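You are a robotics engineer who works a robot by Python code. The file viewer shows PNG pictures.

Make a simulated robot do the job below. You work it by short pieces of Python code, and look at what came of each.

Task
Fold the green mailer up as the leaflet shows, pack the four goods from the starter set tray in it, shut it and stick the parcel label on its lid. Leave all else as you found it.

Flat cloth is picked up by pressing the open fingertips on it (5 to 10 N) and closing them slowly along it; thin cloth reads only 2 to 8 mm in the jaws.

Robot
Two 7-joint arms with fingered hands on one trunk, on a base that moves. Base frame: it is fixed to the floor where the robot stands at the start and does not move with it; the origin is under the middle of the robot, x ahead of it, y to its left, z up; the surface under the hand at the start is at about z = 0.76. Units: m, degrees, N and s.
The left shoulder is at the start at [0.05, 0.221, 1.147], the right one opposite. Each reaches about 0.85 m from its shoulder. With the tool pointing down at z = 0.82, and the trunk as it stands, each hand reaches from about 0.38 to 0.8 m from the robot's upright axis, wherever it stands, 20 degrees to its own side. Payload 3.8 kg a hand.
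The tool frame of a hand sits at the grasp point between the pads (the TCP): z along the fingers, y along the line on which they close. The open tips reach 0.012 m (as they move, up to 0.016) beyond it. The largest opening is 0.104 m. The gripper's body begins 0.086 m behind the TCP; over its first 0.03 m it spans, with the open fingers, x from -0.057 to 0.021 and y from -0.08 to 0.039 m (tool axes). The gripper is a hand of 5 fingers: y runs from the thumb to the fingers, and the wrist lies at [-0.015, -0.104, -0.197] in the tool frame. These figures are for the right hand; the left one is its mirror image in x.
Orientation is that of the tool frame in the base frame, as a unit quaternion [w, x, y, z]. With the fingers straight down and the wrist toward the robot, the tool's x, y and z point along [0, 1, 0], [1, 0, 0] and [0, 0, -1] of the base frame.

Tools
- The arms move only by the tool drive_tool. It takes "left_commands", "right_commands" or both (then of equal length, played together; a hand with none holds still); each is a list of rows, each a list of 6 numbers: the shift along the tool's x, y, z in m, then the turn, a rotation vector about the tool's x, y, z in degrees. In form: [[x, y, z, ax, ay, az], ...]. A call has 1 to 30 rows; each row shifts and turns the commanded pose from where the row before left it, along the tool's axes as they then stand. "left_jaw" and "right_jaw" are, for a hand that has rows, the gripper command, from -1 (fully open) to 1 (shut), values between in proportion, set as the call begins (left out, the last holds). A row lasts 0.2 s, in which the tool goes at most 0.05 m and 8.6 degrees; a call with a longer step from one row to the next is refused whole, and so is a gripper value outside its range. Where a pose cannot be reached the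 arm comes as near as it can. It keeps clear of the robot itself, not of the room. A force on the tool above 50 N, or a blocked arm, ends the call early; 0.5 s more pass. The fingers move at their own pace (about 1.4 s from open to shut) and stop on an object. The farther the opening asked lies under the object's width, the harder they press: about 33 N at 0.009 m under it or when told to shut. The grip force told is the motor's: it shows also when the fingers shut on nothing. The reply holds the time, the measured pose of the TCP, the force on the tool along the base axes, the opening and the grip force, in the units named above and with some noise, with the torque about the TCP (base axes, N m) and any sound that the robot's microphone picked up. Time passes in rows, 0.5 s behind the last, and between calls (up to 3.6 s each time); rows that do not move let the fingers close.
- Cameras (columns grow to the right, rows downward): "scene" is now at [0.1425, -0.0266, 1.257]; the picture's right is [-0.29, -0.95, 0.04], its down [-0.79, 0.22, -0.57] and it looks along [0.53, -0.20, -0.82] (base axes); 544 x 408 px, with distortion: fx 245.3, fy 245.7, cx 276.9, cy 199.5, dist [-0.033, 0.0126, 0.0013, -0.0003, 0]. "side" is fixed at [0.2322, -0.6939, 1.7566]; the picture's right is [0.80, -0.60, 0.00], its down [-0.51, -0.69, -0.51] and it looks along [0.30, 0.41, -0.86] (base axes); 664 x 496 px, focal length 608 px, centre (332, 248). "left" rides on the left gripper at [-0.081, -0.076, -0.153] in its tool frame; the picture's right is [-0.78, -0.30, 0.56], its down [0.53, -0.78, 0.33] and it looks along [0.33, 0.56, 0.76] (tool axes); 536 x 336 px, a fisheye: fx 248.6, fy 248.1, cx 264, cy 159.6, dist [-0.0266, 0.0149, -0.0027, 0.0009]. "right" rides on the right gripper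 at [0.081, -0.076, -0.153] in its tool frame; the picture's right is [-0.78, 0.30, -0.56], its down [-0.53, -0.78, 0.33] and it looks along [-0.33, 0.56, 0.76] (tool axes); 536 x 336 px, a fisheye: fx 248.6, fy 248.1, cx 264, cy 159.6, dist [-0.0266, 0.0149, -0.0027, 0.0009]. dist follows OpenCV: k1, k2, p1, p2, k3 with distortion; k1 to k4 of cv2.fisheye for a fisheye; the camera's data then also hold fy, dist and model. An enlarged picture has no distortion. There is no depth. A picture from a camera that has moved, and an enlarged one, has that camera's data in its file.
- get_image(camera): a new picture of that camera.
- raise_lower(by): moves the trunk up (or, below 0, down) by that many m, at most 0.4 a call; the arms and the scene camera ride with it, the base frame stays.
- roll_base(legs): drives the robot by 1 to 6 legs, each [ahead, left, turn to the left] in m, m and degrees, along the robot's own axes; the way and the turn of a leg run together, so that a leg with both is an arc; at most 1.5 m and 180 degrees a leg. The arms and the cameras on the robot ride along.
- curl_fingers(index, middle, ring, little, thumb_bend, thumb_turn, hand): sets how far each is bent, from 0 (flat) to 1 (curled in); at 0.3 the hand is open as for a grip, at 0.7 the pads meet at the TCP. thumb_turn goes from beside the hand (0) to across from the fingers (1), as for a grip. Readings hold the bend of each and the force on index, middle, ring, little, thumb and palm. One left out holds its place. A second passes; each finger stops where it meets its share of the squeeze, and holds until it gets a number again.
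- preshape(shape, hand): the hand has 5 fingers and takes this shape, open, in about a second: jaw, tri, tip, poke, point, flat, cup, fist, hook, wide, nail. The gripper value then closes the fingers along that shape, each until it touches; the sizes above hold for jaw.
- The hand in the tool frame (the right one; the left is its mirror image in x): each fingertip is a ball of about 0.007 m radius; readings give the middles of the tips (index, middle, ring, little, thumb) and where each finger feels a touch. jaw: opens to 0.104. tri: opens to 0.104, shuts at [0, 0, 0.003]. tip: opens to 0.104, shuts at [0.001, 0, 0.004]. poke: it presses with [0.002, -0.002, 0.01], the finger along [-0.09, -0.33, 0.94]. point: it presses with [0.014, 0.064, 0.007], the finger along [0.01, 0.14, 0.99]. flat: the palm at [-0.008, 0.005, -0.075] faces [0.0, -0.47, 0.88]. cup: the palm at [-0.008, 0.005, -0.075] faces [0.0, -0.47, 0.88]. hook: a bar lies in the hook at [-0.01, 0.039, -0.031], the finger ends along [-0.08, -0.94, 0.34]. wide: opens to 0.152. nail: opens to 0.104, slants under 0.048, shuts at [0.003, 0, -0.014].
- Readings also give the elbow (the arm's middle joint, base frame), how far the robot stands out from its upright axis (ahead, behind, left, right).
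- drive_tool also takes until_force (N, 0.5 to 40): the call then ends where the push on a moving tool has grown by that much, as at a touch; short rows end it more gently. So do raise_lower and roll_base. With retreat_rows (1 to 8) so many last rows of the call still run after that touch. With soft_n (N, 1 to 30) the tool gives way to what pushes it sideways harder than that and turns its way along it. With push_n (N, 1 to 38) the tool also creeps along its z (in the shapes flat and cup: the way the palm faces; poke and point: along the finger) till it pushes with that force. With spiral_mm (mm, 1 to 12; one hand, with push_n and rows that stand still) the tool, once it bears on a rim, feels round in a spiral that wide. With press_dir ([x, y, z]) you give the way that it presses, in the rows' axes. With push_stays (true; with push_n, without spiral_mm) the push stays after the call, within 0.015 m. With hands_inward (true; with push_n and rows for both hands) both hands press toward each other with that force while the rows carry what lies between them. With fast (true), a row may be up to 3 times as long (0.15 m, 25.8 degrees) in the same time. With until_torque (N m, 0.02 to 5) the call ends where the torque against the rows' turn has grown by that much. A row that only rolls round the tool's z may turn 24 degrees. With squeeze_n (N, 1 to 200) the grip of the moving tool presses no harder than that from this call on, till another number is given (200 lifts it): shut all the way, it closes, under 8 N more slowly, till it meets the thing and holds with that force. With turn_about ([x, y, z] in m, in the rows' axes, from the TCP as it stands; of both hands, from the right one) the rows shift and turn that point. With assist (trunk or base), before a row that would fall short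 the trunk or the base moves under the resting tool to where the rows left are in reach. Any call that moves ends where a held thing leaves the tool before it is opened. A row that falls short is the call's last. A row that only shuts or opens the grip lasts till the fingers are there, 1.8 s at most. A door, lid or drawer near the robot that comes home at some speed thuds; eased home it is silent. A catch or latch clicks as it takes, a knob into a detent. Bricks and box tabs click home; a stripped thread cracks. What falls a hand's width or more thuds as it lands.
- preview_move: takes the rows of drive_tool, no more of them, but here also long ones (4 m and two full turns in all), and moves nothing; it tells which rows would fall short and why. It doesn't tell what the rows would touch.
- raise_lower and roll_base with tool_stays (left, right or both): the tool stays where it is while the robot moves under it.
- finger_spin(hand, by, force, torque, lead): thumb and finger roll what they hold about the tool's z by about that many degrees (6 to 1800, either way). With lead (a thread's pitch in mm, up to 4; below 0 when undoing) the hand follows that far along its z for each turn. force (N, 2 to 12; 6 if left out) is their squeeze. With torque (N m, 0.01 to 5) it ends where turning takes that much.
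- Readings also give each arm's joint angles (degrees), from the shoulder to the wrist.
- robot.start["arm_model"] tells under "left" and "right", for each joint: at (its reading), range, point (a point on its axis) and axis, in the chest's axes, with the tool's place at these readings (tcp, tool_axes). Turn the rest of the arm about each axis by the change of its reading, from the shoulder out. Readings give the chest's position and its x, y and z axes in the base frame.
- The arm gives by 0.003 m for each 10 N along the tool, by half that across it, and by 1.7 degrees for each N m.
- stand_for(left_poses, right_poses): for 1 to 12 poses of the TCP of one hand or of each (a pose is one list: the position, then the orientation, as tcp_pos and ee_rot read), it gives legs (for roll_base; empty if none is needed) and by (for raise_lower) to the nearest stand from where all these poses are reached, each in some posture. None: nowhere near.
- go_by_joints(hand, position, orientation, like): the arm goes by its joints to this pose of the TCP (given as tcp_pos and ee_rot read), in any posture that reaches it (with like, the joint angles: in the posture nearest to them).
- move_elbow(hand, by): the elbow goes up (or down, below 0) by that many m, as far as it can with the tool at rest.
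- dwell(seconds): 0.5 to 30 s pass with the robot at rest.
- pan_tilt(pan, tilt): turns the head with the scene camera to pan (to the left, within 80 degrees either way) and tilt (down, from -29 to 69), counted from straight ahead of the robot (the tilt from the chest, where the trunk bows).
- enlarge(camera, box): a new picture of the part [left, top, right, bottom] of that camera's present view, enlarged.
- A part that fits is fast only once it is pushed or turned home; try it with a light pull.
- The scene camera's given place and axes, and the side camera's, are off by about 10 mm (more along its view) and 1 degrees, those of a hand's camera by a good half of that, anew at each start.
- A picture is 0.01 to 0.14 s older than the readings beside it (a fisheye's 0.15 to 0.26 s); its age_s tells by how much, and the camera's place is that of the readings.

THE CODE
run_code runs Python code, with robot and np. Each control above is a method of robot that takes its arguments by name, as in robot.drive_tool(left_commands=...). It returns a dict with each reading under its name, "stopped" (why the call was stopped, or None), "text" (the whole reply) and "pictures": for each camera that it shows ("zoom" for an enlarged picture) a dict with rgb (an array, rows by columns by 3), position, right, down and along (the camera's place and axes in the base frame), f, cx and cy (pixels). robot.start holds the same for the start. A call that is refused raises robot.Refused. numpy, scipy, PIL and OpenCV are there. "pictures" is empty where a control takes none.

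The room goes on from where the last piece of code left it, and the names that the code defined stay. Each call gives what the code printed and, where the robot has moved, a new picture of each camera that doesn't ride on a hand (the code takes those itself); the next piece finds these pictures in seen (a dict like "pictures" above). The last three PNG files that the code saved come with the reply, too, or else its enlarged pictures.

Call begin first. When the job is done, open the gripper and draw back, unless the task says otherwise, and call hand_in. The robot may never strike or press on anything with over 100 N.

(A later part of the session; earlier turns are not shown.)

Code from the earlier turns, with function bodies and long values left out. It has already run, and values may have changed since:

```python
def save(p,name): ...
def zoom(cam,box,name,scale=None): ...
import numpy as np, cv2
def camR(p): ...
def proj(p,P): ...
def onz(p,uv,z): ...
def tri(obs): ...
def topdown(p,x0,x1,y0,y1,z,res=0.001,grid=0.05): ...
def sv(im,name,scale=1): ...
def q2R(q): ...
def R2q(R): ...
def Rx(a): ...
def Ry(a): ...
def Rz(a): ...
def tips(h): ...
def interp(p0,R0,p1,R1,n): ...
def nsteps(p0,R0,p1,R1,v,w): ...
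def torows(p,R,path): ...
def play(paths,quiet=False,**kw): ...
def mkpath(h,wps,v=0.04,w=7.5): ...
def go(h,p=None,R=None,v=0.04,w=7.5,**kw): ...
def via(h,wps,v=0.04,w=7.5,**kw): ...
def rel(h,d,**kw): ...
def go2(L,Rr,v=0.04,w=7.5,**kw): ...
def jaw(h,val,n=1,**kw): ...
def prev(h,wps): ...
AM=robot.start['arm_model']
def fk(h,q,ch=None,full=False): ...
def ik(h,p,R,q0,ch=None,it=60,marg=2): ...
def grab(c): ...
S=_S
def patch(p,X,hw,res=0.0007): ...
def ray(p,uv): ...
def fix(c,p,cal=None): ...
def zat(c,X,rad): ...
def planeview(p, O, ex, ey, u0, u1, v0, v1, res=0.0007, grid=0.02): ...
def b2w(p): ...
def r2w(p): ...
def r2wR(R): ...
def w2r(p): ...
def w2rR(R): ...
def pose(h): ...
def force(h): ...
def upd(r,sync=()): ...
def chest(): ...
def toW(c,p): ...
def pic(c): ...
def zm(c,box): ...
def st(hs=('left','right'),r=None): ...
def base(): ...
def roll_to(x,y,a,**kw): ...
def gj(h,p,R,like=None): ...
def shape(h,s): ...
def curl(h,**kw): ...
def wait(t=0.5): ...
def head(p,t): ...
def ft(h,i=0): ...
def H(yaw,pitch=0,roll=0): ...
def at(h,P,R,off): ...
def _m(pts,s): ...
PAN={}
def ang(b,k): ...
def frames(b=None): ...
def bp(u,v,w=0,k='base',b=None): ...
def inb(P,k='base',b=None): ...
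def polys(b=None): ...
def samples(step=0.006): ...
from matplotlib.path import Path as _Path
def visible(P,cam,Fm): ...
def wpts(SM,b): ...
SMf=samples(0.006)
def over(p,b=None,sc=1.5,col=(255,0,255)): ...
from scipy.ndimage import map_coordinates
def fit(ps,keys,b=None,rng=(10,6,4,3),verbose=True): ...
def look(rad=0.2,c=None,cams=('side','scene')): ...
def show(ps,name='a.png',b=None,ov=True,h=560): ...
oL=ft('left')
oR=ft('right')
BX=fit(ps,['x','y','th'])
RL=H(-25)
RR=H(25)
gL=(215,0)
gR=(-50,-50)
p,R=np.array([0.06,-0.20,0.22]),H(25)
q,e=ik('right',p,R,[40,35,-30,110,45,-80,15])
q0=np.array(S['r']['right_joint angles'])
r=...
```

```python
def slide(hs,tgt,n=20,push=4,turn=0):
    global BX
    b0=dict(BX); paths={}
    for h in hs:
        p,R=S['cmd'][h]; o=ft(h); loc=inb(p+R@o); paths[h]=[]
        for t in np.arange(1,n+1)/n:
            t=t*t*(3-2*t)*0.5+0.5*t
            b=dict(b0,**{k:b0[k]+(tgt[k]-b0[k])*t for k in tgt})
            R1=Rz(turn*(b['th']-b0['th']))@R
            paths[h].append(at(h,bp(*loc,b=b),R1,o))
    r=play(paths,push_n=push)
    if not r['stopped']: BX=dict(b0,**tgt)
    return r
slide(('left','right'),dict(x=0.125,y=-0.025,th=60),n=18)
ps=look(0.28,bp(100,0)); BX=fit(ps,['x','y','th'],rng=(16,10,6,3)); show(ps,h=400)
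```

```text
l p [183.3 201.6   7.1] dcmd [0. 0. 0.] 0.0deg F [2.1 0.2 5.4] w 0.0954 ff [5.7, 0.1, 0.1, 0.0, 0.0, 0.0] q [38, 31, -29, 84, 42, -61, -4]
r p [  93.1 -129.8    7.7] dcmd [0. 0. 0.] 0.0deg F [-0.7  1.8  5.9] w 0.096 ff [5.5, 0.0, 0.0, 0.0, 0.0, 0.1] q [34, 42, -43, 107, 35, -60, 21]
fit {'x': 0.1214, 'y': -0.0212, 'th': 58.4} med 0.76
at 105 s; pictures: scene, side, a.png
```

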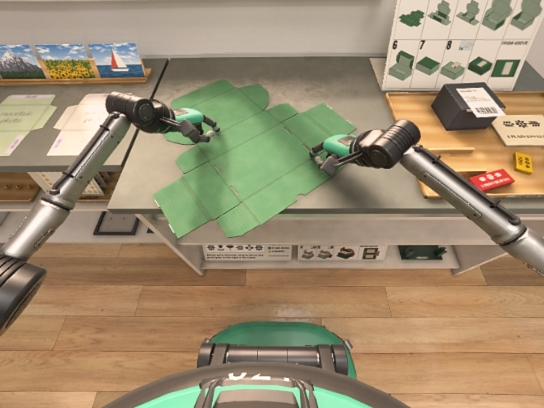

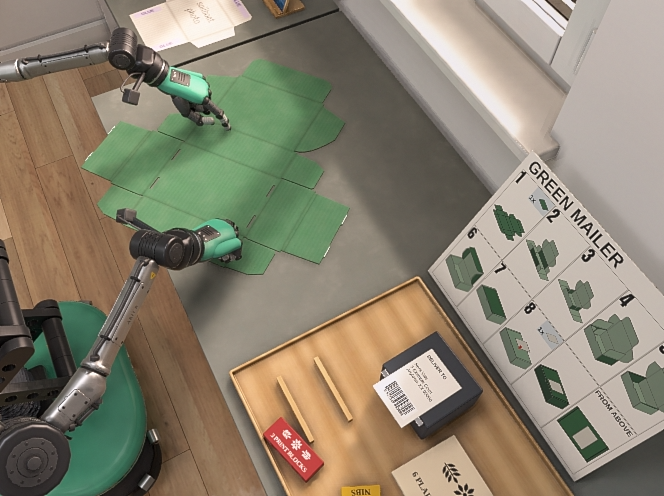

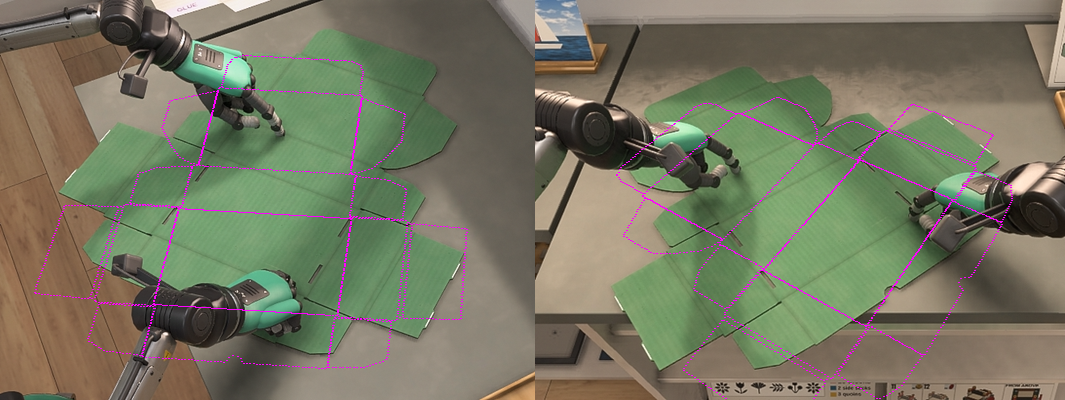

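```python
print(S['r'].get('left_touch'),S['r'].get('right_touch'),ft('left'),ft('right'))
go2((S['cmd']['left'][0]+[-0.02,0.03,0.08],None),(S['cmd']['right'][0]+[-0.02,-0.03,0.08],None))
def gmask(p):
    im=p['rgb'].astype(np.float32); hsv=cv2.cvtColor(p['rgb'],cv2.COLOR_RGB2HSV)
    return ((hsv[...,0]>35)&(hsv[...,0]<70)&(hsv[...,1]>45)).astype(np.float32)
def sil(p,b,ds=4):
    m=np.zeros((p['rgb'].shape[0]//ds,p['rgb'].shape[1]//ds),np.uint8)
    for k,P in polys(b).items(): cv2.fillPoly(m,[np.round(proj(p,P)/ds*16).astype(np.int32)],1,shift=4)
    return m
def coarse(ps,keys,span,b=None,n=1500,seed=0):
    b=dict(b or BX); rs=np.random.RandomState(seed)
    Ms=[cv2.resize(gmask(p),(p['rgb'].shape[1]//4,p['rgb'].shape[0]//4),interpolation=cv2.INTER_AREA)-0.35 for p in ps]
    f=lambda bb:sum((sil(p,bb)*m).sum() for p,m in zip(ps,Ms)); best=f(b); span=np.array(span,float)
    for i in range(n):
        s=(1-i/n)**2+0.02; d=rs.randn(len(keys))*span*s*(rs.rand(len(keys))<0.7)
        bb=dict(b,**{k:b[k]+x for k,x in zip(keys,d)}); v=f(bb)
        if v>best: best,b=v,bb
    return b
ps=look(0.30,bp(100,0)); BX=coarse(ps,['x','y','th'],[0.03,0.03,10],n=600); BX=fit(ps,['x','y','th']); show(ps,h=400)
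```

```text
[[-0.0147, 0.0649, 0.0066], None, None, None, None] [[0.0158, 0.0649, 0.0052], None, None, None, None] [-0.0135  0.0612 -0.0008] [ 0.0136  0.0618 -0.0004]
l p [162.6 229.9  84. ] dcmd [-0.7 -1.6 -3.1] 1.1deg F [ 0.   0.3 -0.6] w 0.0954 ff [0.0, 0.0, 0.0, 0.0, 0.0, 0.0] q [39, 38, -24, 95, 48, -71, -2]
r p [  74.3 -161.1   84.7] dcmd [ 1.3 -1.3 -3. ] 1.0deg F [-0.5  0.6 -0.3] w 0.0 ff [0.1, 0.1, 0.0, 0.0, 0.1, 0.0] q [35, 50, -36, 118, 44, -70, 22]
fit {'x': 0.1468, 'y': 0.0344, 'th': 37.6} med 0.48
at 107 s; pictures: scene, side, a.png
```

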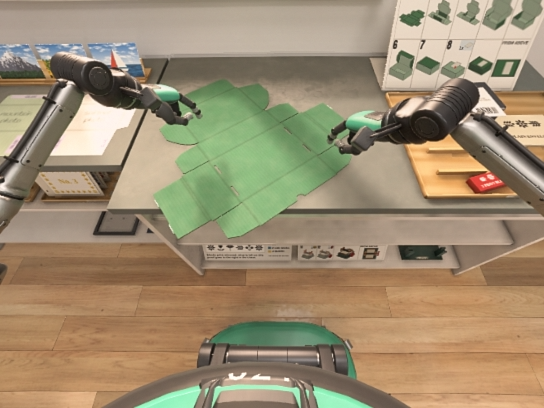

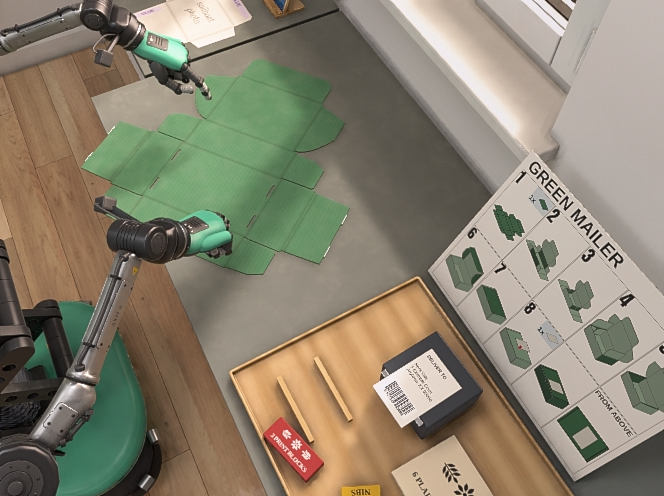

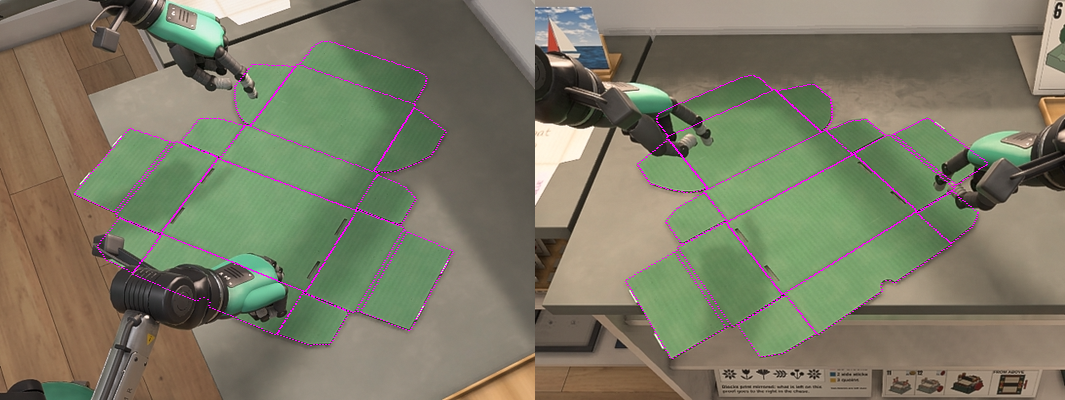

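```python
for h in('left','right'):
    shape(h,'flat'); curl(h,index=0.17,middle=0.0,ring=0.0,little=0.0); wait(0.5)
    print(h,S['r'][h+'_shape'],S['r'][h+'_bend'],S['r'][h+'_fingertips'])
oL=ft('left'); oR=ft('right')
RL=H(-25,-5); RR=H(25,-5)
gL=(230,0); gR=(-50,-50)
go2(at('left',bp(*gL,60),RL,oL),at('right',bp(*gR,60),RR,oR))
print(tips('left'),tips('right'))
show([zat('scene',tips('right')[0]+[-0.04,-0.02,0.02],0.09),zat('side',tips('left')[0]+[-0.04,0.02,0.02],0.09)],ov=False,h=400)
```

```text
left fingers [0.17, 0.0, 0.0, 0.0, 0.7, 0.0] [[-0.0086, 0.0776, -0.0066], [0.0111, 0.1052, -0.0205], [0.032, 0.0982, -0.0236], [0.0546, 0.0741, -0.0361], [-0.0399, 0.0558, -0.0453]]
right fingers [0.17, 0.0, 0.01, 0.0, 0.32, 0.01] [[0.0081, 0.0769, -0.0074], [-0.0096, 0.1063, -0.0197], [-0.0328, 0.0969, -0.0241], [-0.0549, 0.0756, -0.0357], [0.04, 0.0568, -0.0461]]
l p [261.2 212.9  41.6] dcmd [-1.8 -2.1 -6.6] 1.2deg F [-0.5  0.4 -0.6] w 0.0404 ff [0.0, 0.1, 0.0, 0.0, 0.0, 0.1] q [52, 25, -29, 65, 46, -58, -14]
r p [ 72.7 -76.   43.3] dcmd [ 0.4 -0.8 -4.1] 1.3deg F [-0.   0.3  0.1] w 0.0399 ff [0.1, 0.0, 0.0, 0.0, 0.0, 0.1] q [34, 37, -45, 115, 27, -68, 29]
[[0.3273 0.1726 0.0534]
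 [0.3598 0.1791 0.0691]
 [0.3621 0.2011 0.0718]
 [0.3491 0.2321 0.0828]
 [0.292  0.1544 0.0904]] [[ 0.1385 -0.0367  0.0557]
 [ 0.1718 -0.0408  0.0699]
 [ 0.1725 -0.0643  0.0733]
 [ 0.162  -0.0952  0.084 ]
 [ 0.1046 -0.0171  0.0929]]
at 113 s; pictures: scene, side, a.png
```

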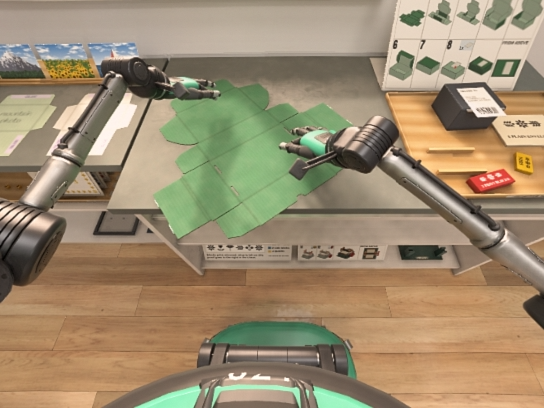

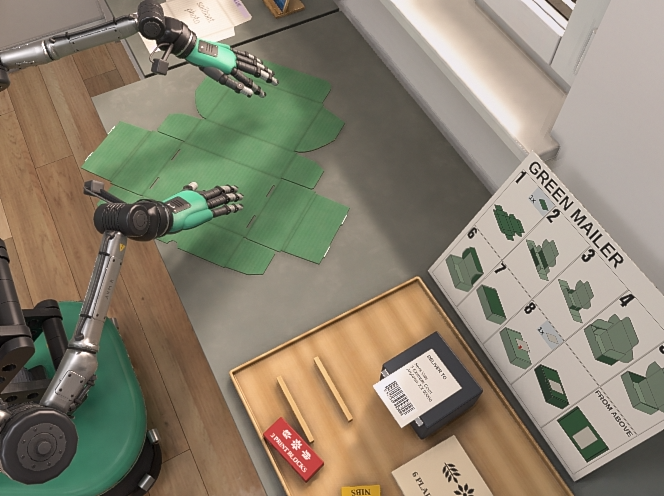

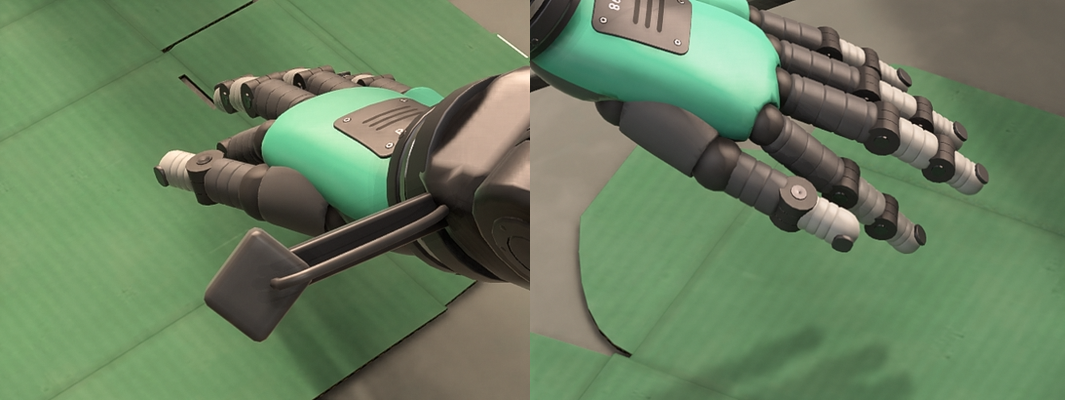

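```python
def sync(t=0.5): upd(robot.dwell(seconds=t),sync=('left','right'))
def down(h): return [float(x) for x in S['cmd'][h][1].T@np.array([0,0,-1.])]
sync()
go2(at('left',bp(*gL,13),RL,oL),at('right',bp(*gR,13),RR,oR),v=0.015)
r=play({h:[S['cmd'][h]]*8 for h in('left','right')},push_n=4)
print(inb(tips('left')[0]),inb(tips('right')[0]),S['r'].get('left_touch'),ft('left'))
slide(('left','right'),dict(x=0.13,y=-0.005,th=52),n=12)
ps=look(0.30,bp(100,0)); BX=coarse(ps,['x','y','th'],[0.02,0.02,6],n=400); BX=fit(ps,['x','y','th'])
print(inb(tips('left')[0]),inb(tips('right')[0]))
```

```text
l p [262.1 215.8   2.2] dcmd [-1.   0.8  1. ] 0.1deg F [ 0.5 -0.3 -0.1] w 0.0404 ff [0.1, 0.1, 0.1, 0.0, 0.1, 0.0] q [50, 23, -28, 59, 47, -52, -19]
r p [ 72.5 -76.4   1.1] dcmd [ 0.2 -1.2  0.7] 0.4deg F [-0.   0.2  0.2] w 0.0399 ff [0.1, 0.0, 0.0, 0.0, 0.1, 0.0] q [30, 37, -46, 111, 23, -60, 28]
l p [263.9 216.1  -6.8] dcmd [0. 0. 0.] 0.0deg F [-0.5  0.4  3.6] w 0.0404 ff [3.9, 0.0, 0.0, 0.1, 0.1, 0.0] q [50, 22, -28, 58, 48, -50, -20]
r p [ 74.4 -75.7  -4.2] dcmd [0. 0. 0.] 0.0deg F [0.6 0.6 3.6] w 0.04 ff [4.0, 0.1, 0.0, 0.0, 0.1, 0.0] q [30, 37, -46, 110, 22, -58, 28]
[231.8   0.8   6.2] [-51.3 -51.3   7.3] [[-0.0079, 0.0766, -0.0026], None, None, None, None] [-0.0079  0.0776 -0.0071]
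l p [206.4 216.9  -9.4] dcmd [0. 0. 0.] 0.0deg F [-1.7  0.2  3. ] w 0.0405 ff [2.9, 0.1, 0.0, 0.0, 0.0, 0.1] q [37, 30, -26, 78, 45, -52, -11]
r p [  74.3 -112.1   -6.9] dcmd [0. 0. 0.] 0.0deg F [-1.5  1.   4.5] w 0.0397 ff [4.6, 0.0, 0.0, 0.1, 0.0, 0.1] q [28, 43, -44, 111, 27, -54, 26]
fit {'x': 0.1404, 'y': 0.0266, 'th': 39.8} med 0.46
[200.2  27.7   7. ] [-64.1 -74.9   5.5]
at 120 s; pictures: scene, side, 163_zoom.png, 165_zoom.png
```

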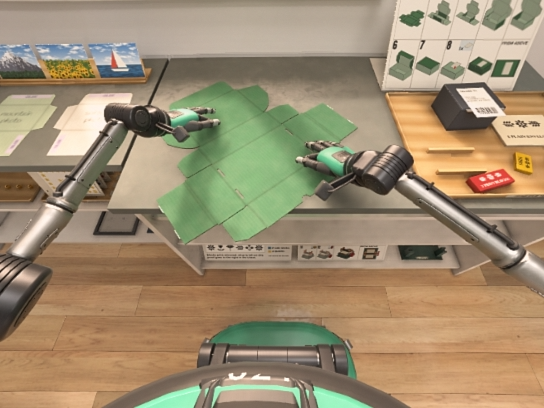

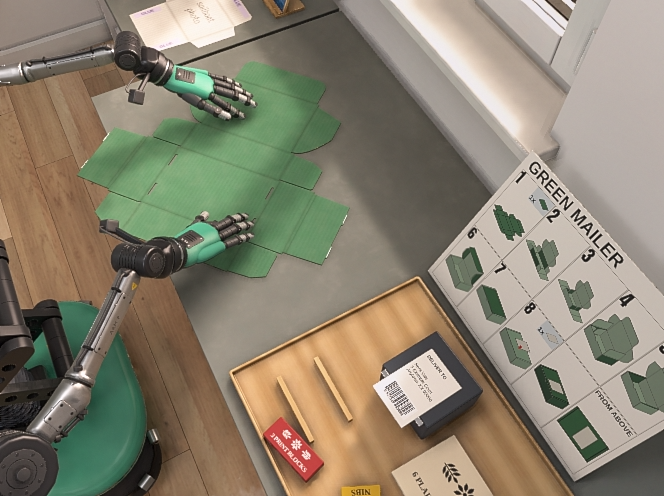

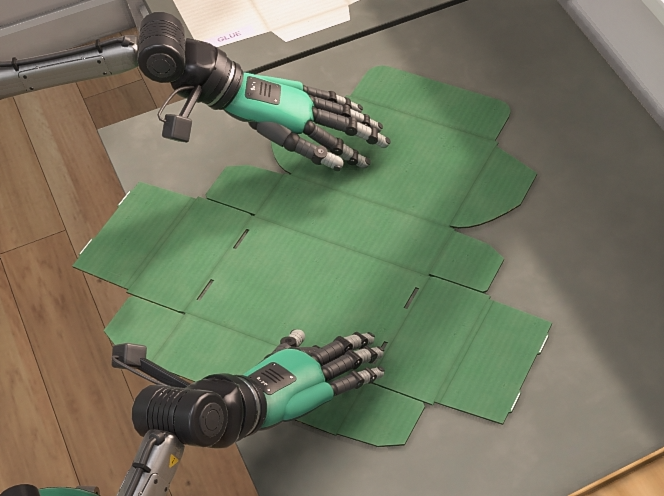

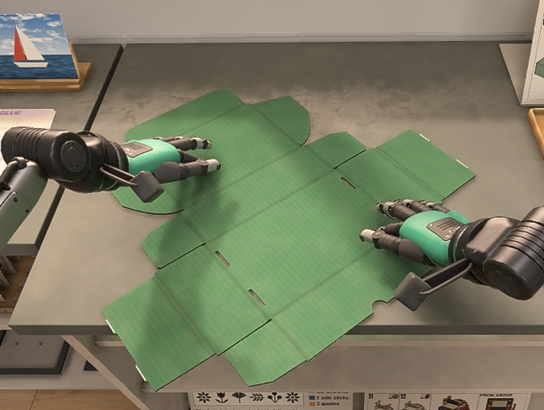

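```python
lib6=r'''
def hand_spheres(h,tp=None):
    # rough model in the tool frame: (x,y,z,r), names
    s=1 if h=='right' else -1; tp=np.array(S['r'][h+'_fingertips'] if tp is None else tp); out=[]; nm=[]
    def seg(a,b,r0,r1,n,name):
        for t in np.linspace(0,1,n): out.append([*(np.array(a)*(1-t)+np.array(b)*t),r0*(1-t)+r1*t]); nm.append(name)
    m=np.array([s,1,1.])
    mcp=[(0.008,0.025,-0.072),(-0.011,0.028,-0.072),(-0.028,0.024,-0.074),(-0.044,0.016,-0.079)]; Ls=[0.086,0.092,0.088,0.072]
    for i in range(4):
        a=np.array(mcp[i])*m; b=tp[i]; d=np.linalg.norm(b-a); e=(b-a)/d; bul=np.sqrt(max(0,(Ls[i]/2)**2-(d/2)**2))*0.8
        mid=(a+b)/2+np.array([0,e[2],-e[1]])*bul
        seg(a,mid,0.011,0.009,4,'f%d'%i); seg(mid,b,0.009,0.007,5,'f%d'%i)
        seg(a,np.array([-0.015+0.6*(mcp[i][0]+0.018),-0.04,-0.125])*m,0.014,0.024,4,'palm')
    seg(np.array([0.008,-0.035,-0.09])*m,tp[4],0.017,0.008,7,'thumb')
    seg(np.array([-0.015,-0.05,-0.13])*m,np.array([-0.015,-0.104,-0.197])*m,0.038,0.045,4,'wrist')
    seg(np.array([0.02,-0.075,-0.16])*m,np.array([0.083,-0.08,-0.16])*m,0.012,0.022,3,'cam')
    return np.array(out),np.array(nm)
def pdist(P,b=None):
    Fm=frames(b); D={}
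    for k,(R,t) in Fm.items():
        a=(P-t)@R; pl=PAN[k][1]; ins=_Path(pl).contains_points(a[:,:2]); e=np.roll(pl,-1,0)-pl
        w=a[:,None,:2]-pl[None]; s=np.clip((w*e).sum(-1)/(e*e).sum(-1),0,1); d2=np.linalg.norm(w-s[...,None]*e,axis=-1).min(1)
        D[k]=np.hypot(np.where(ins,0,d2),a[:,2])-0.0012
    return D
def clear(h,p,R,b=None,lim=0.012,tp=None,other=None):
    sp,nm=hand_spheres(h,tp); P=sp[:,:3]@R.T+p; D=pdist(P,b)
    D['table']=np.hypot(np.minimum(P[:,0],0),np.maximum(P[:,2],0))
    o='left' if h=='right' else 'right'; so,_=hand_spheres(o); po,Ro=other or S['cmd'][o]
    D['other']=(np.linalg.norm(P[:,None]-(so[:,:3]@Ro.T+po)[None],axis=-1)-so[:,3]).min(1)-0.01
    out={}
    for k,d in D.items():
        d=d-sp[:,3]
        for n in set(nm[d<lim]): out[k+':'+n]=int(round(d[nm==n].min()*1000))
    return out
def chk(h,path,bs=None,every=1,lim=0.008,tp=None,other=None):
    q=np.array(S['r'][h+'_joint angles'],float); rg=np.array(AM[h]['range'])
    for i,(p,R) in enumerate(path):
        q,e=ik(h,np.array(p,float),R,q)
        if i%every==0 or i==len(path)-1:
            print(i,clear(h,np.array(p,float),R,None if bs is None else bs[i],lim,tp,other),'IK!%.3f'%e if e>1e-3 else '',np.round(q).astype(int).tolist() if np.minimum(q-rg[:,0],rg[:,1]-q).min()<6 else '')
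def blank(): sv(np.zeros((8,8,3),np.uint8),'a.png')
def hold(h,P,R,f=8,i=0):
    o=ft(h,i); P=np.array(P,float)
    r=go(h,*at(h,P+[0,0,0.013],R,o),v=0.02,quiet=True)
    if r['stopped']: return r
    return play({h:[S['cmd'][h]]*7},push_n=f,push_stays=True,press_dir=down(h))
def arc(k,a,rho,along,off=8.5,b=None):
    # point off the outer face of panel k, when it stands at angle a; rho from its crease
    b=dict(b or BX,**{k:a}); par,poly,hp,ha=PAN[k]; hp=np.array(hp)*1000
    n=np.array([-ha[1],ha[0]]); e=np.abs(np.array(ha)); uv=hp+n*rho+e*along
    return bp(uv[0],uv[1],-off,k,b)
'''
open('lib6.py','w').write(lib6); exec(lib6)
go2((S['cmd']['left'][0]+[-0.01,0.01,0.08],None),(S['cmd']['right'][0]+[-0.06,-0.03,0.08],None),quiet=True)
shape('left','point'); shape('right','point'); curl('right',index=0.0); sync()
print(S['r']['right_fingertips'],S['r']['left_fingertips'])
ps=look(0.30,bp(100,0)); BX=fit(ps,['x','y','th']); blank()
th=BX['th']; oR=ft('right'); oL=ft('left')
RL=H(th-90); RR=H(th)
hp=at('left',bp(35,20,8),RL,oL)
A=np.arange(0,141,20)
path=[at('right',arc('F',a,60,98-min(1,a/90)*58),RR,oR) for a in A]
chk('left',[hp]); chk('right',path,[dict(BX,F=a) for a in A],other=hp)
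print(arc('F',0,60,98))
```

```text
[[0.012, 0.0948, -0.0225], [-0.0101, -0.0075, -0.0566], [-0.0251, -0.0099, -0.0625], [-0.037, -0.0097, -0.067], [0.018, 0.0308, -0.0262]] [[-0.0139, 0.0621, 0.0004], [0.01, -0.0076, -0.0575], [0.0252, -0.0098, -0.0636], [0.0363, -0.0106, -0.0673], [-0.0174, 0.0305, -0.0274]]
fit {'x': 0.1411, 'y': 0.0262, 'th': 39.7} med 0.50
0 {'base:f0': 0, 'table:f0': 2}  
0 {'F:f0': -7}  
1 {'F:f0': -4}  
2 {'F:f0': 0}  
3 {'F:f0': 0}  
4 {'F:f0': 0}  
5 {'F:f0': 0}  
6 {'F:f0': 0}  
7 {'F:f0': 0}  
[-0.0265  0.0144 -0.007 ]
at 124 s; pictures: scene, side, a.png
```

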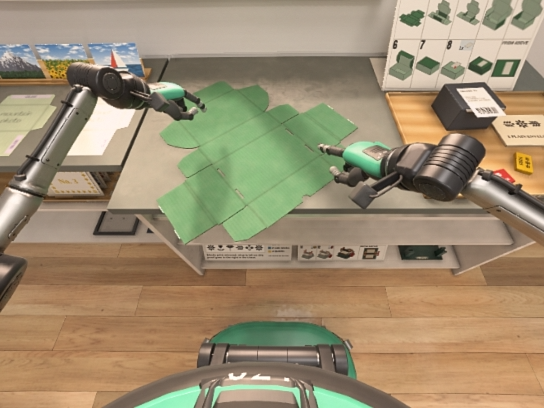

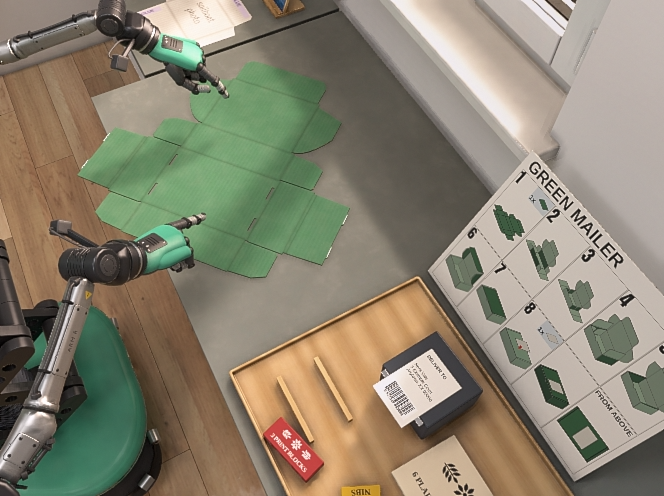

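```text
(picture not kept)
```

```python
go('left',*at('left',bp(35,20,70),RL,oL),quiet=True)
hold('left',bp(35,20,0),RL,f=9)
via('right',[at('right',bp(-190,98,60),RR,oR),at('right',bp(-190,98,-24),RR,oR)],v=0.03,quiet=True)
go('right',*at('right',bp(-138,98,-24),RR,oR),v=0.012)
path=[at('right',bp(-138,98,-14),RR,oR)]+[at('right',arc('F',a,60,98),RR,oR) for a in range(0,46,5)]
play({'right':path}); st('left')
ps=look(0.2,bp(-40,0,30)); b=fit(ps,['x','y','th','F'],dict(BX,F=45)); show(ps,b=b,h=450)
```

```text
l p [125.7 121.4   6.7] dcmd [0. 0. 0.] 0.0deg F [-1.4  1.1  8.5] w 0.0 ff [8.1, 0.0, 0.0, 0.0, 0.0, 0.1] q [36, 30, -33, 91, 55, -64, -24]
r p [-43.2 -74.9  51.1] dcmd [ 49.8 -18.5  96.1] 4.5deg F [ 0.2  0.4 -0.5] w 0.0502 ff [0.0, 0.0, 0.0, 0.0, 0.0, 0.0] q [23, 49, -44, 135, 29, -69, 28]
r p [-34.6 -68.8 110.9] dcmd [ 48.3 -20.8  95.5] 4.6deg F [0.9 1.8 0.4] w 0.0502 ff [0.1, 0.1, 0.1, 0.1, 0.0, 0.0] q [31, 46, -42, 138, 36, -78, 29]
l p [126.4 120.9   8.1] dcmd [ 0.7 -0.5  1.4] 0.3deg F [-1.   0.2  9.3] w 0.0962 ff [9.4, 0.1, 0.0, 0.0, 0.1, 0.0] q [36, 30, -33, 91, 55, -64, -24]
fit {'x': 0.1416, 'y': 0.0258, 'th': 39.7, 'F': 46.3} med 0.41
at 135 s; pictures: scene, side, a.png
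```

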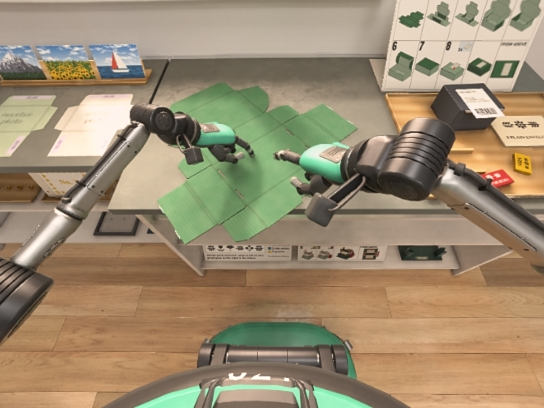

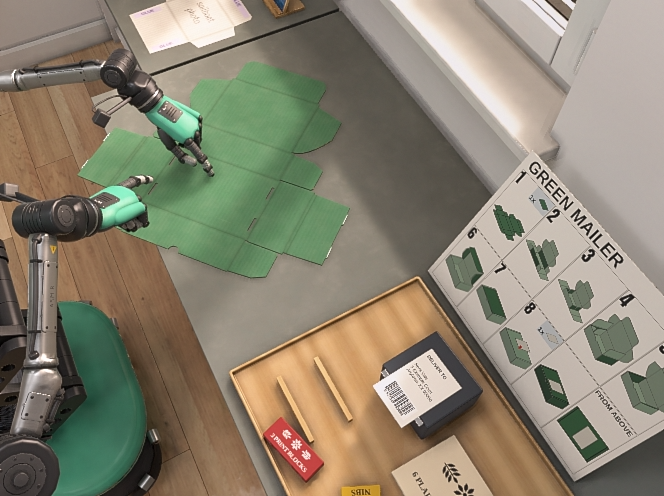

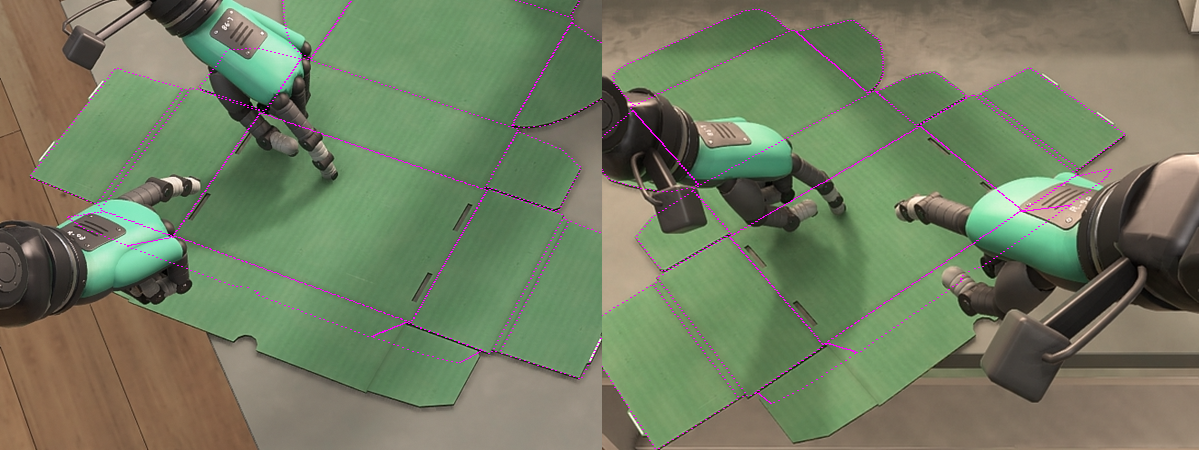

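```python
lib7=r'''
class Halt(Exception): pass
def play(paths,quiet=False,ok=False,**kw):
    n=max(len(v) for v in paths.values())
    paths={h:list(v)+[v[-1]]*(n-len(v)) for h,v in paths.items()}
    for i in range(0,n,30):
        a={h+'_commands':torows(*S['cmd'][h],v[i:i+30]) for h,v in paths.items()}
        r=robot.drive_tool(**a,**kw); upd(r)
        bad=bool(r['stopped']) or 'out of reach' in r['text'] or 'short by' in r['text']
        for h,v in paths.items():
            S['cmd'][h]=v[i:i+30][-1]
            if 'push_n' in kw or 'soft_n' in kw: S['cmd'][h]=pose(h)
            elif np.linalg.norm(pose(h)[0]-S['cmd'][h][0])>0.012: bad=True
        if bad:
            st(tuple(paths))
            for h in paths: S['cmd'][h]=pose(h)
            if ok or (r['stopped'] and 'as was asked' in str(r['stopped'])): return r
            raise Halt('stopped')
    if not quiet: st(tuple(paths))
    return r
def pv(h,path):
    path=[(np.array(p,float),R) for p,R in path]
    t=robot.preview_move(**{h+'_commands':torows(*S['cmd'][h],path)})['text']
    print(h,[l for l in t.split('\n') if 'fingertips' not in l])
'''
open('lib7.py','w').write(lib7); exec(lib7)
upd(S['r'],sync=('right',))
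pv('right',[at('right',bp(-190,98,60),RR,oR),at('right',bp(-190,98,-24),RR,oR),at('right',bp(-138,98,-24),RR,oR)])
print(S['r']['stands out'],base())
```

```text
right ['right hand would fall short: row 1 (row 1: joint 4 at its end (1 is at the shoulder); short by 0.061 m and 3.0 degrees; another posture of the arm reaches the last pose; with assist the robot looks for a place from which the rows are in reach)']
[0.609, 0.38, 0.432, 0.488] [-0.4171  0.0008  0.1   ]
at 135 s; pictures: scene, side
```

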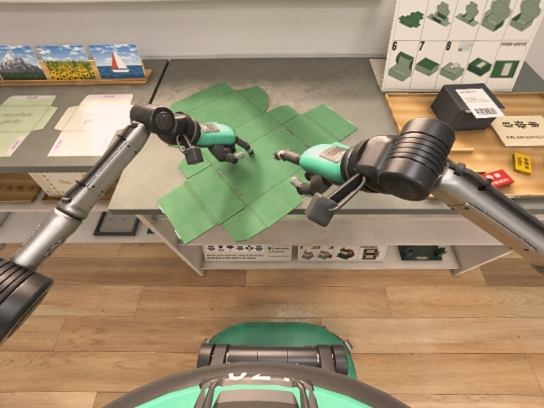

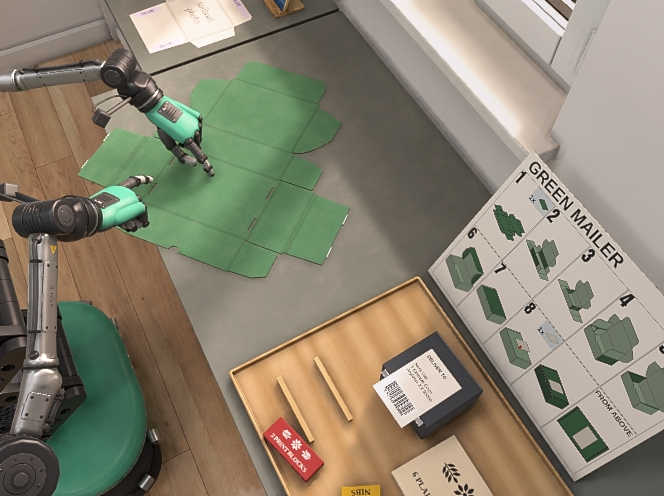

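```python
rel('left',[0,0,0.06],quiet=True)
roll_to(-0.53,0.0,0.0); head(5,45)
go('left',*at('left',bp(35,20,70),RL,oL),quiet=True); sync()
hold('left',bp(35,20,0),RL,f=9)
via('right',[at('right',bp(-190,98,60),RR,oR),at('right',bp(-190,98,-24),RR,oR)],v=0.03)
go('right',*at('right',bp(-138,98,-24),RR,oR),v=0.012)
path=[at('right',bp(-138,98,-14),RR,oR)]+[at('right',arc('F',a,60,98),RR,oR) for a in range(0,46,5)]
play({'right':path}); st('left')
ps=look(0.2,bp(-40,0,30)); b=fit(ps,['x','y','th','F'],dict(BX,F=45)); show(ps,b=b,h=450)
```

```text
base [-0.5313  0.0009 -0.1   ] None
l p [127.3 120.1   6.9] dcmd [0. 0. 0.] 0.0deg F [-2.1  2.6  8. ] w 0.0004 ff [8.9, 0.1, 0.0, 0.0, 0.1, 0.0] q [57, 15, -34, 51, 58, -61, -42]
r p [-132.3  -90.2  -43.4] dcmd [ 0.6 -0.7  1.6] 0.2deg F [-0.6 -0.4 -0.1] w 0.0502 ff [0.0, 0.1, 0.0, 0.0, 0.1, 0.1] q [21, 46, -48, 118, 30, -53, 16]
r p [-93.3 -56.  -43.7] dcmd [-0.4  0.3  1.3] 0.2deg F [-0.2  0.4 -0.7] w 0.0488 ff [0.4, 0.0, 0.0, 0.0, 0.0, 0.0] q [27, 37, -50, 110, 30, -56, 14]
r p [-83.8 -47.9  16.4] dcmd [-0.9  0.1  1. ] 0.2deg F [-3.3 -1.1 -3.2] w 0.0488 ff [3.2, 0.0, 0.0, 0.0, 0.0, 0.0] q [32, 36, -48, 115, 34, -66, 15]
l p [128.2 121.1  12.5] dcmd [1.  1.  5.6] 0.8deg F [1.7 3.2 8.5] w 0.0 ff [10.1, 0.0, 0.0, 0.1, 0.0, 0.0] q [57, 16, -33, 53, 58, -61, -41]
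fit {'x': 0.1439, 'y': 0.0264, 'th': 39.2, 'F': 37.1} med 0.52
at 150 s; pictures: scene, side, a.png
```

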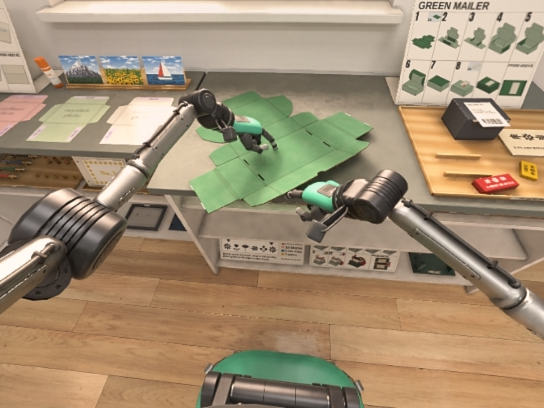

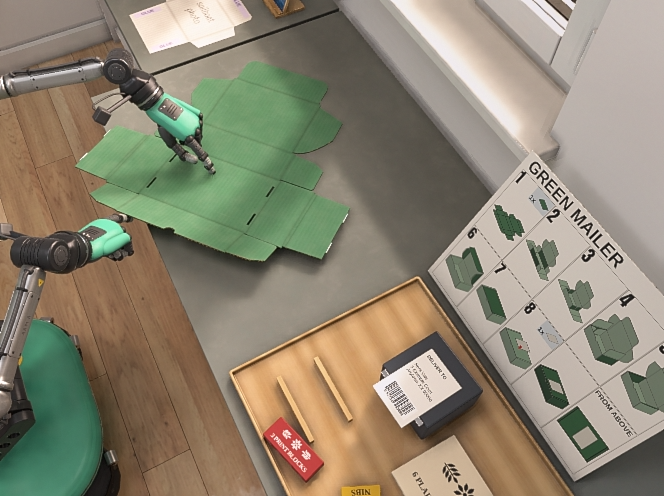

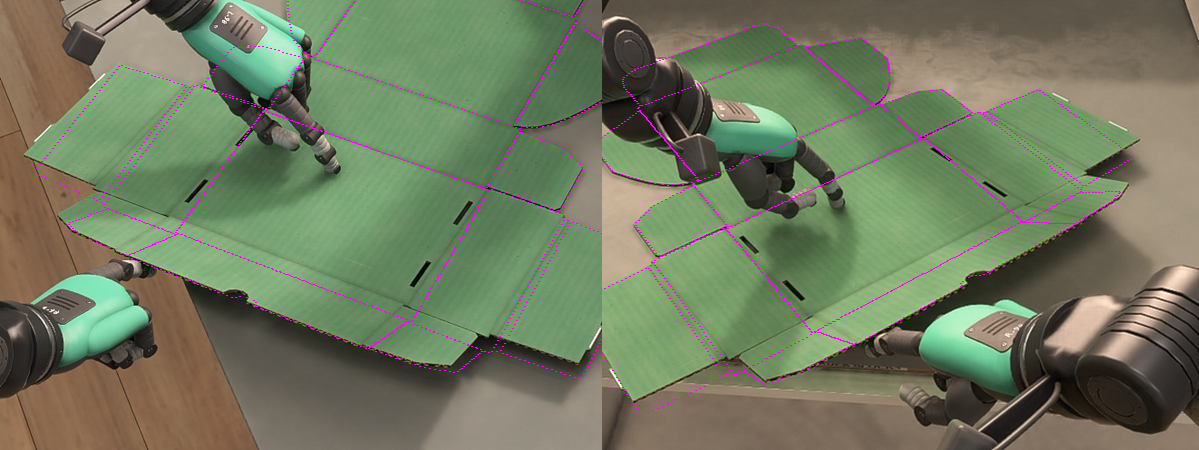

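```python
b=fit(ps,['x','y','z','th','pitch','F','B'],dict(BX,F=32,pitch=7,z=0.011,B=7))
play({'right':[at('right',arc('F',a,60,98),RR,oR) for a in range(40,-1,-5)]+[at('right',bp(-140,98,-22),RR,oR),at('right',bp(-165,98,-22),RR,oR)]})
rel('left',[0,0,0.03],quiet=True); sync()
ps=look(0.2,bp(-40,0,30)); BX=coarse(ps,['x','y','th','F'],[0.003,0.003,1,10],n=200); BX=fit(ps,['x','y','th','F']); show(ps,h=400)
```

```text
fit {'x': 0.1428, 'y': 0.0272, 'z': 0.0142, 'th': 39.1, 'pitch': 8.2, 'F': 20.7, 'B': 7.9} med 0.44
r p [-113.5  -72.4  -41.4] dcmd [0.2 1.2 1.6] 0.2deg F [ 0.4 -0.7 -0.3] w 0.0474 ff [0.1, 0.1, 0.1, 0.0, 0.0, 0.0] q [24, 42, -48, 115, 30, -56, 15]
fit {'x': 0.1418, 'y': 0.027, 'th': 38.8, 'F': 4.7} med 0.41
at 154 s; pictures: scene, side, a.png
```

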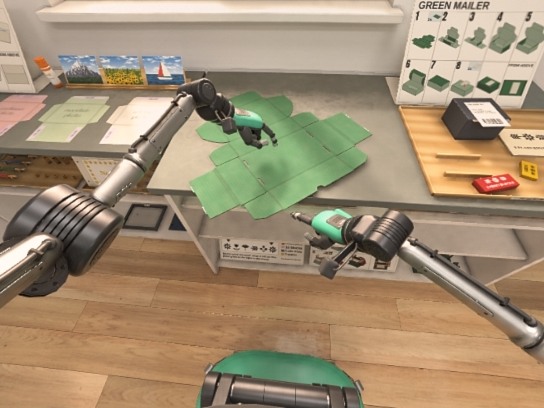

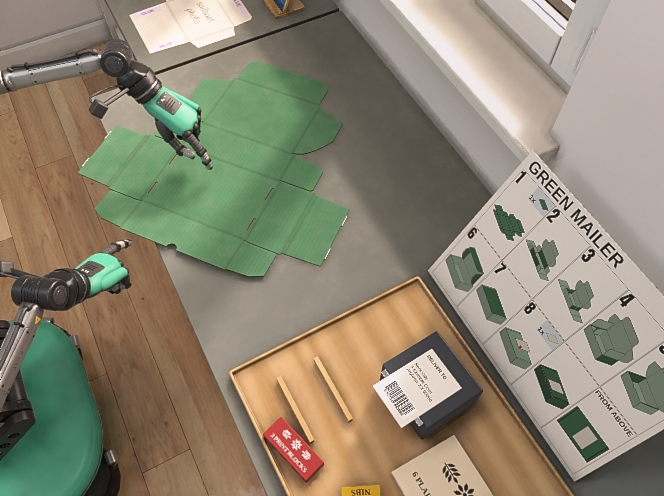

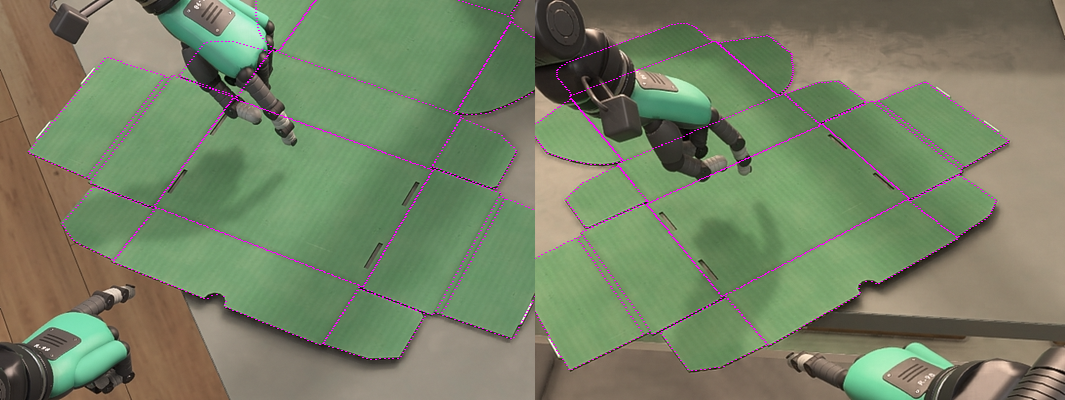

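```python
th=BX['th']; RL=H(th-90); RR=H(th); oL=ft('left'); oR=ft('right')
go('left',*at('left',bp(-28,30,35),RL,oL),quiet=True)
hold('left',bp(-28,30,0),RL,f=14)
go('right',*at('right',bp(-138,98,-20),RR,oR),v=0.012,quiet=True)
vv=lambda a: 98-np.clip((a-20)/50,0,1)*68
play({'right':[at('right',bp(-138,98,-14),RR,oR)]+[at('right',arc('F',a,62,vv(a)),RR,oR) for a in range(0,51,4)]}); st('left')
play({'right':[at('right',arc('F',a,62,vv(a)),RR,oR) for a in range(52,97,4)]}); st('left')
print(inb(tips('right')[0]))
ps=look(0.2,bp(-40,0,30)); b=coarse(ps,['x','y','th','F'],[0.003,0.003,1,10],dict(BX,F=90),n=200); b=fit(ps,['x','y','th','F'],b); show(ps,b=b,h=450)
```

```text
l p [74.1 88.5  6.5] dcmd [0. 0. 0.] 0.0deg F [-2.1  3.4 13. ] w 0.0 ff [12.6, 0.0, 0.0, 0.1, 0.0, 0.0] q [47, 19, -35, 72, 54, -62, -31]
r p [-61.  -75.6  16.9] dcmd [-0.6 -2.  -0.5] 1.0deg F [ 0.5 -1.5 -4.6] w 0.0516 ff [5.5, 0.1, 0.0, 0.0, 0.0, 0.0] q [34, 38, -45, 112, 38, -65, 12]
l p [76.3 85.7  4.1] dcmd [ 2.2 -2.8 -2.4] 0.7deg F [ 3.   1.1 14.7] w 0.0 ff [16.3, 0.1, 0.0, 0.1, 0.0, 0.0] q [46, 19, -35, 72, 54, -62, -30]
r p [ -8.5 -67.5  42.2] dcmd [-2.6  0.7  2.7] 0.2deg F [-3.2 -3.1 -1.5] w 0.0447 ff [4.2, 0.0, 0.0, 0.0, 0.1, 0.1] q [42, 32, -45, 102, 42, -66, 7]
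l p [77.5 85.6  4.8] dcmd [ 3.3 -2.9 -1.7] 0.9deg F [ 3.   0.3 13.9] w 0.0 ff [14.8, 0.0, 0.0, 0.0, 0.1, 0.1] q [47, 19, -34, 72, 54, -62, -30]
[-85.5  41.7  59.5]
fit {'x': 0.1454, 'y': 0.0251, 'th': 38.9, 'F': 63.1} med 0.49
at 165 s; pictures: scene, side, a.png
```

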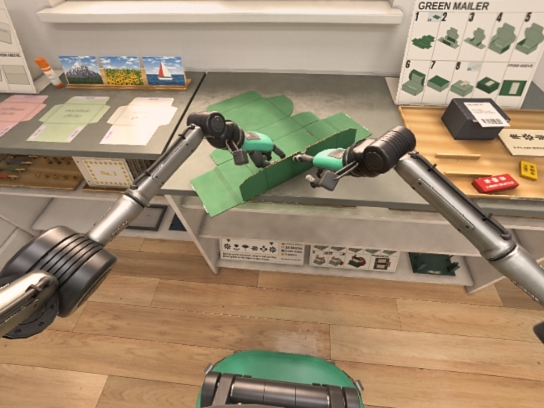

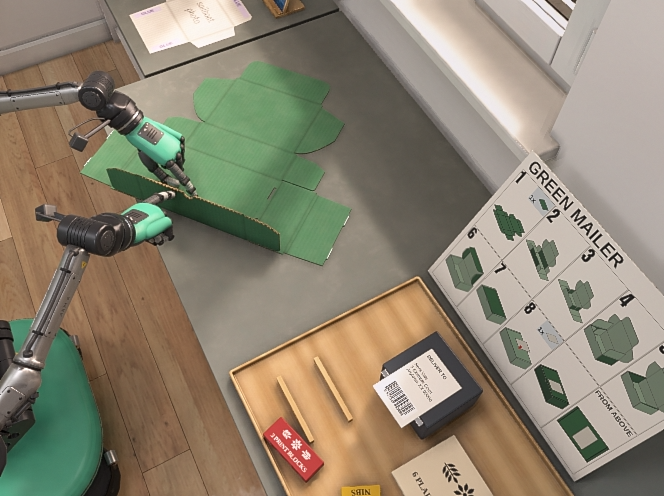

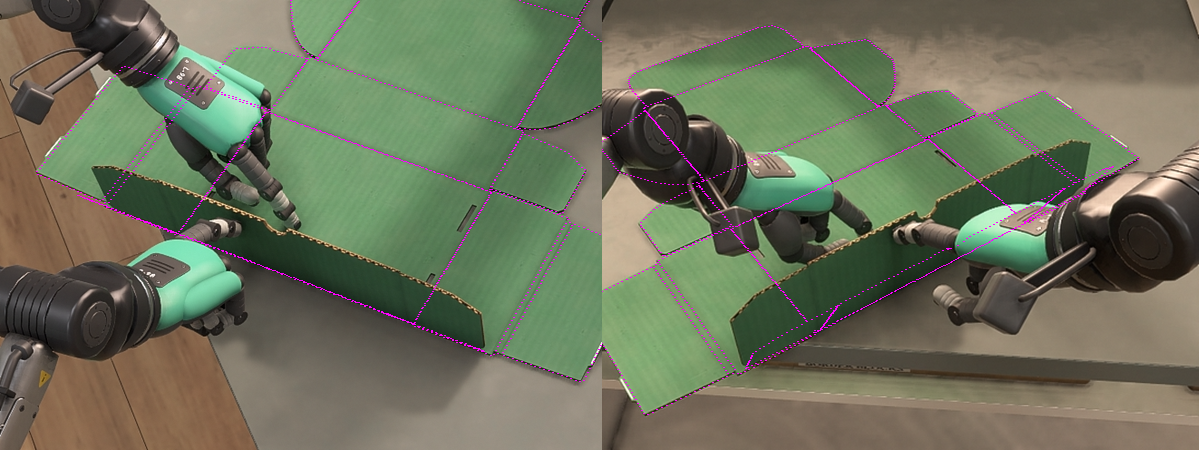

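```python
lib8=r'''
def feats(p):
    im=cv2.GaussianBlur(p['rgb'].astype(np.float32),(0,0),1.0); s=im.sum(-1)+30
    return np.stack([np.log(s)*0.35,(im[...,1]-0.5*(im[...,0]+im[...,2]))/s*2.5],0)
PANID=np.concatenate([[k]*len(SMf[k][0]) for k in PAN])
def kids(k): 
    out=[k]
    for c in PAN:
        if PAN[c][0]==k: out+=kids(c)
    return out
def escore(ps,G,b,sel=None):
    P,D,Fm=wpts(SMf,b)
    if sel is not None: P,D=P[sel],D[sel]
    tot=0
    for p,g in zip(ps,G):
        v=visible(P,p['position'],Fm); uv=proj(p,P); t=proj(p,P+D*0.001)-uv; n=np.c_[-t[:,1],t[:,0]]; n/=np.maximum(1e-9,np.linalg.norm(n,axis=1))[:,None]
        Q=uv[v,None]+n[v,None]*np.arange(-3,3.1,1)[None,:,None]
        pr=np.stack([map_coordinates(c,[Q[...,1],Q[...,0]],order=1,mode='nearest') for c in g],-1)
        gr=np.linalg.norm(pr[:,2:]-pr[:,:-2],axis=-1).max(1); tot+=(np.minimum(gr,0.06)-0.015).sum()
    return tot
def scan(ps,k,lo,hi,b=None,step=1.5,only=None):
    b=dict(b or BX); G=[feats(p) for p in ps]; root='s'+k[1] if k[0]=='r' else k
    sel=np.isin(PANID,only or kids(root)); A=np.arange(lo,hi+1e-6,step)
    sc=[escore(ps,G,dict(b,**{k:a}),sel) for a in A]; b[k]=float(A[int(np.argmax(sc))]); return b
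'''
open('lib8.py','w').write(lib8); exec(lib8)
b=scan(ps,'F',50,130,b); b=fit(ps,['x','y','th','F'],b,rng=(4,3)); BX=b
go('right',*at('right',arc('F',40,62,35),RR,oR),v=0.01); wait(1)
ps=look(0.2,bp(-40,0,30)); BX=scan(ps,'F',20,100); BX=fit(ps,['x','y','th','F'],rng=(4,3)); show(ps,h=400)
wait(10); ps=look(0.2,bp(-40,0,30)); BX=fit(ps,['x','y','th','F'],rng=(6,4,3))
```

```text
fit {'x': 0.1451, 'y': 0.0254, 'th': 38.8, 'F': 93.8} med 0.49
r p [-46.9 -96.2  10.3] dcmd [-1.5  1.8 -0. ] 0.3deg F [0.2 0.2 0.1] w 0.0522 ff [0.0, 0.0, 0.0, 0.0, 0.0, 0.0] q [33, 40, -43, 109, 41, -62, 8]
fit {'x': 0.1458, 'y': 0.0259, 'th': 38.8, 'F': 59.2} med 0.54
fit {'x': 0.1459, 'y': 0.0261, 'th': 38.8, 'F': 59.1} med 0.48
at 178 s; pictures: scene, side, a.png
```

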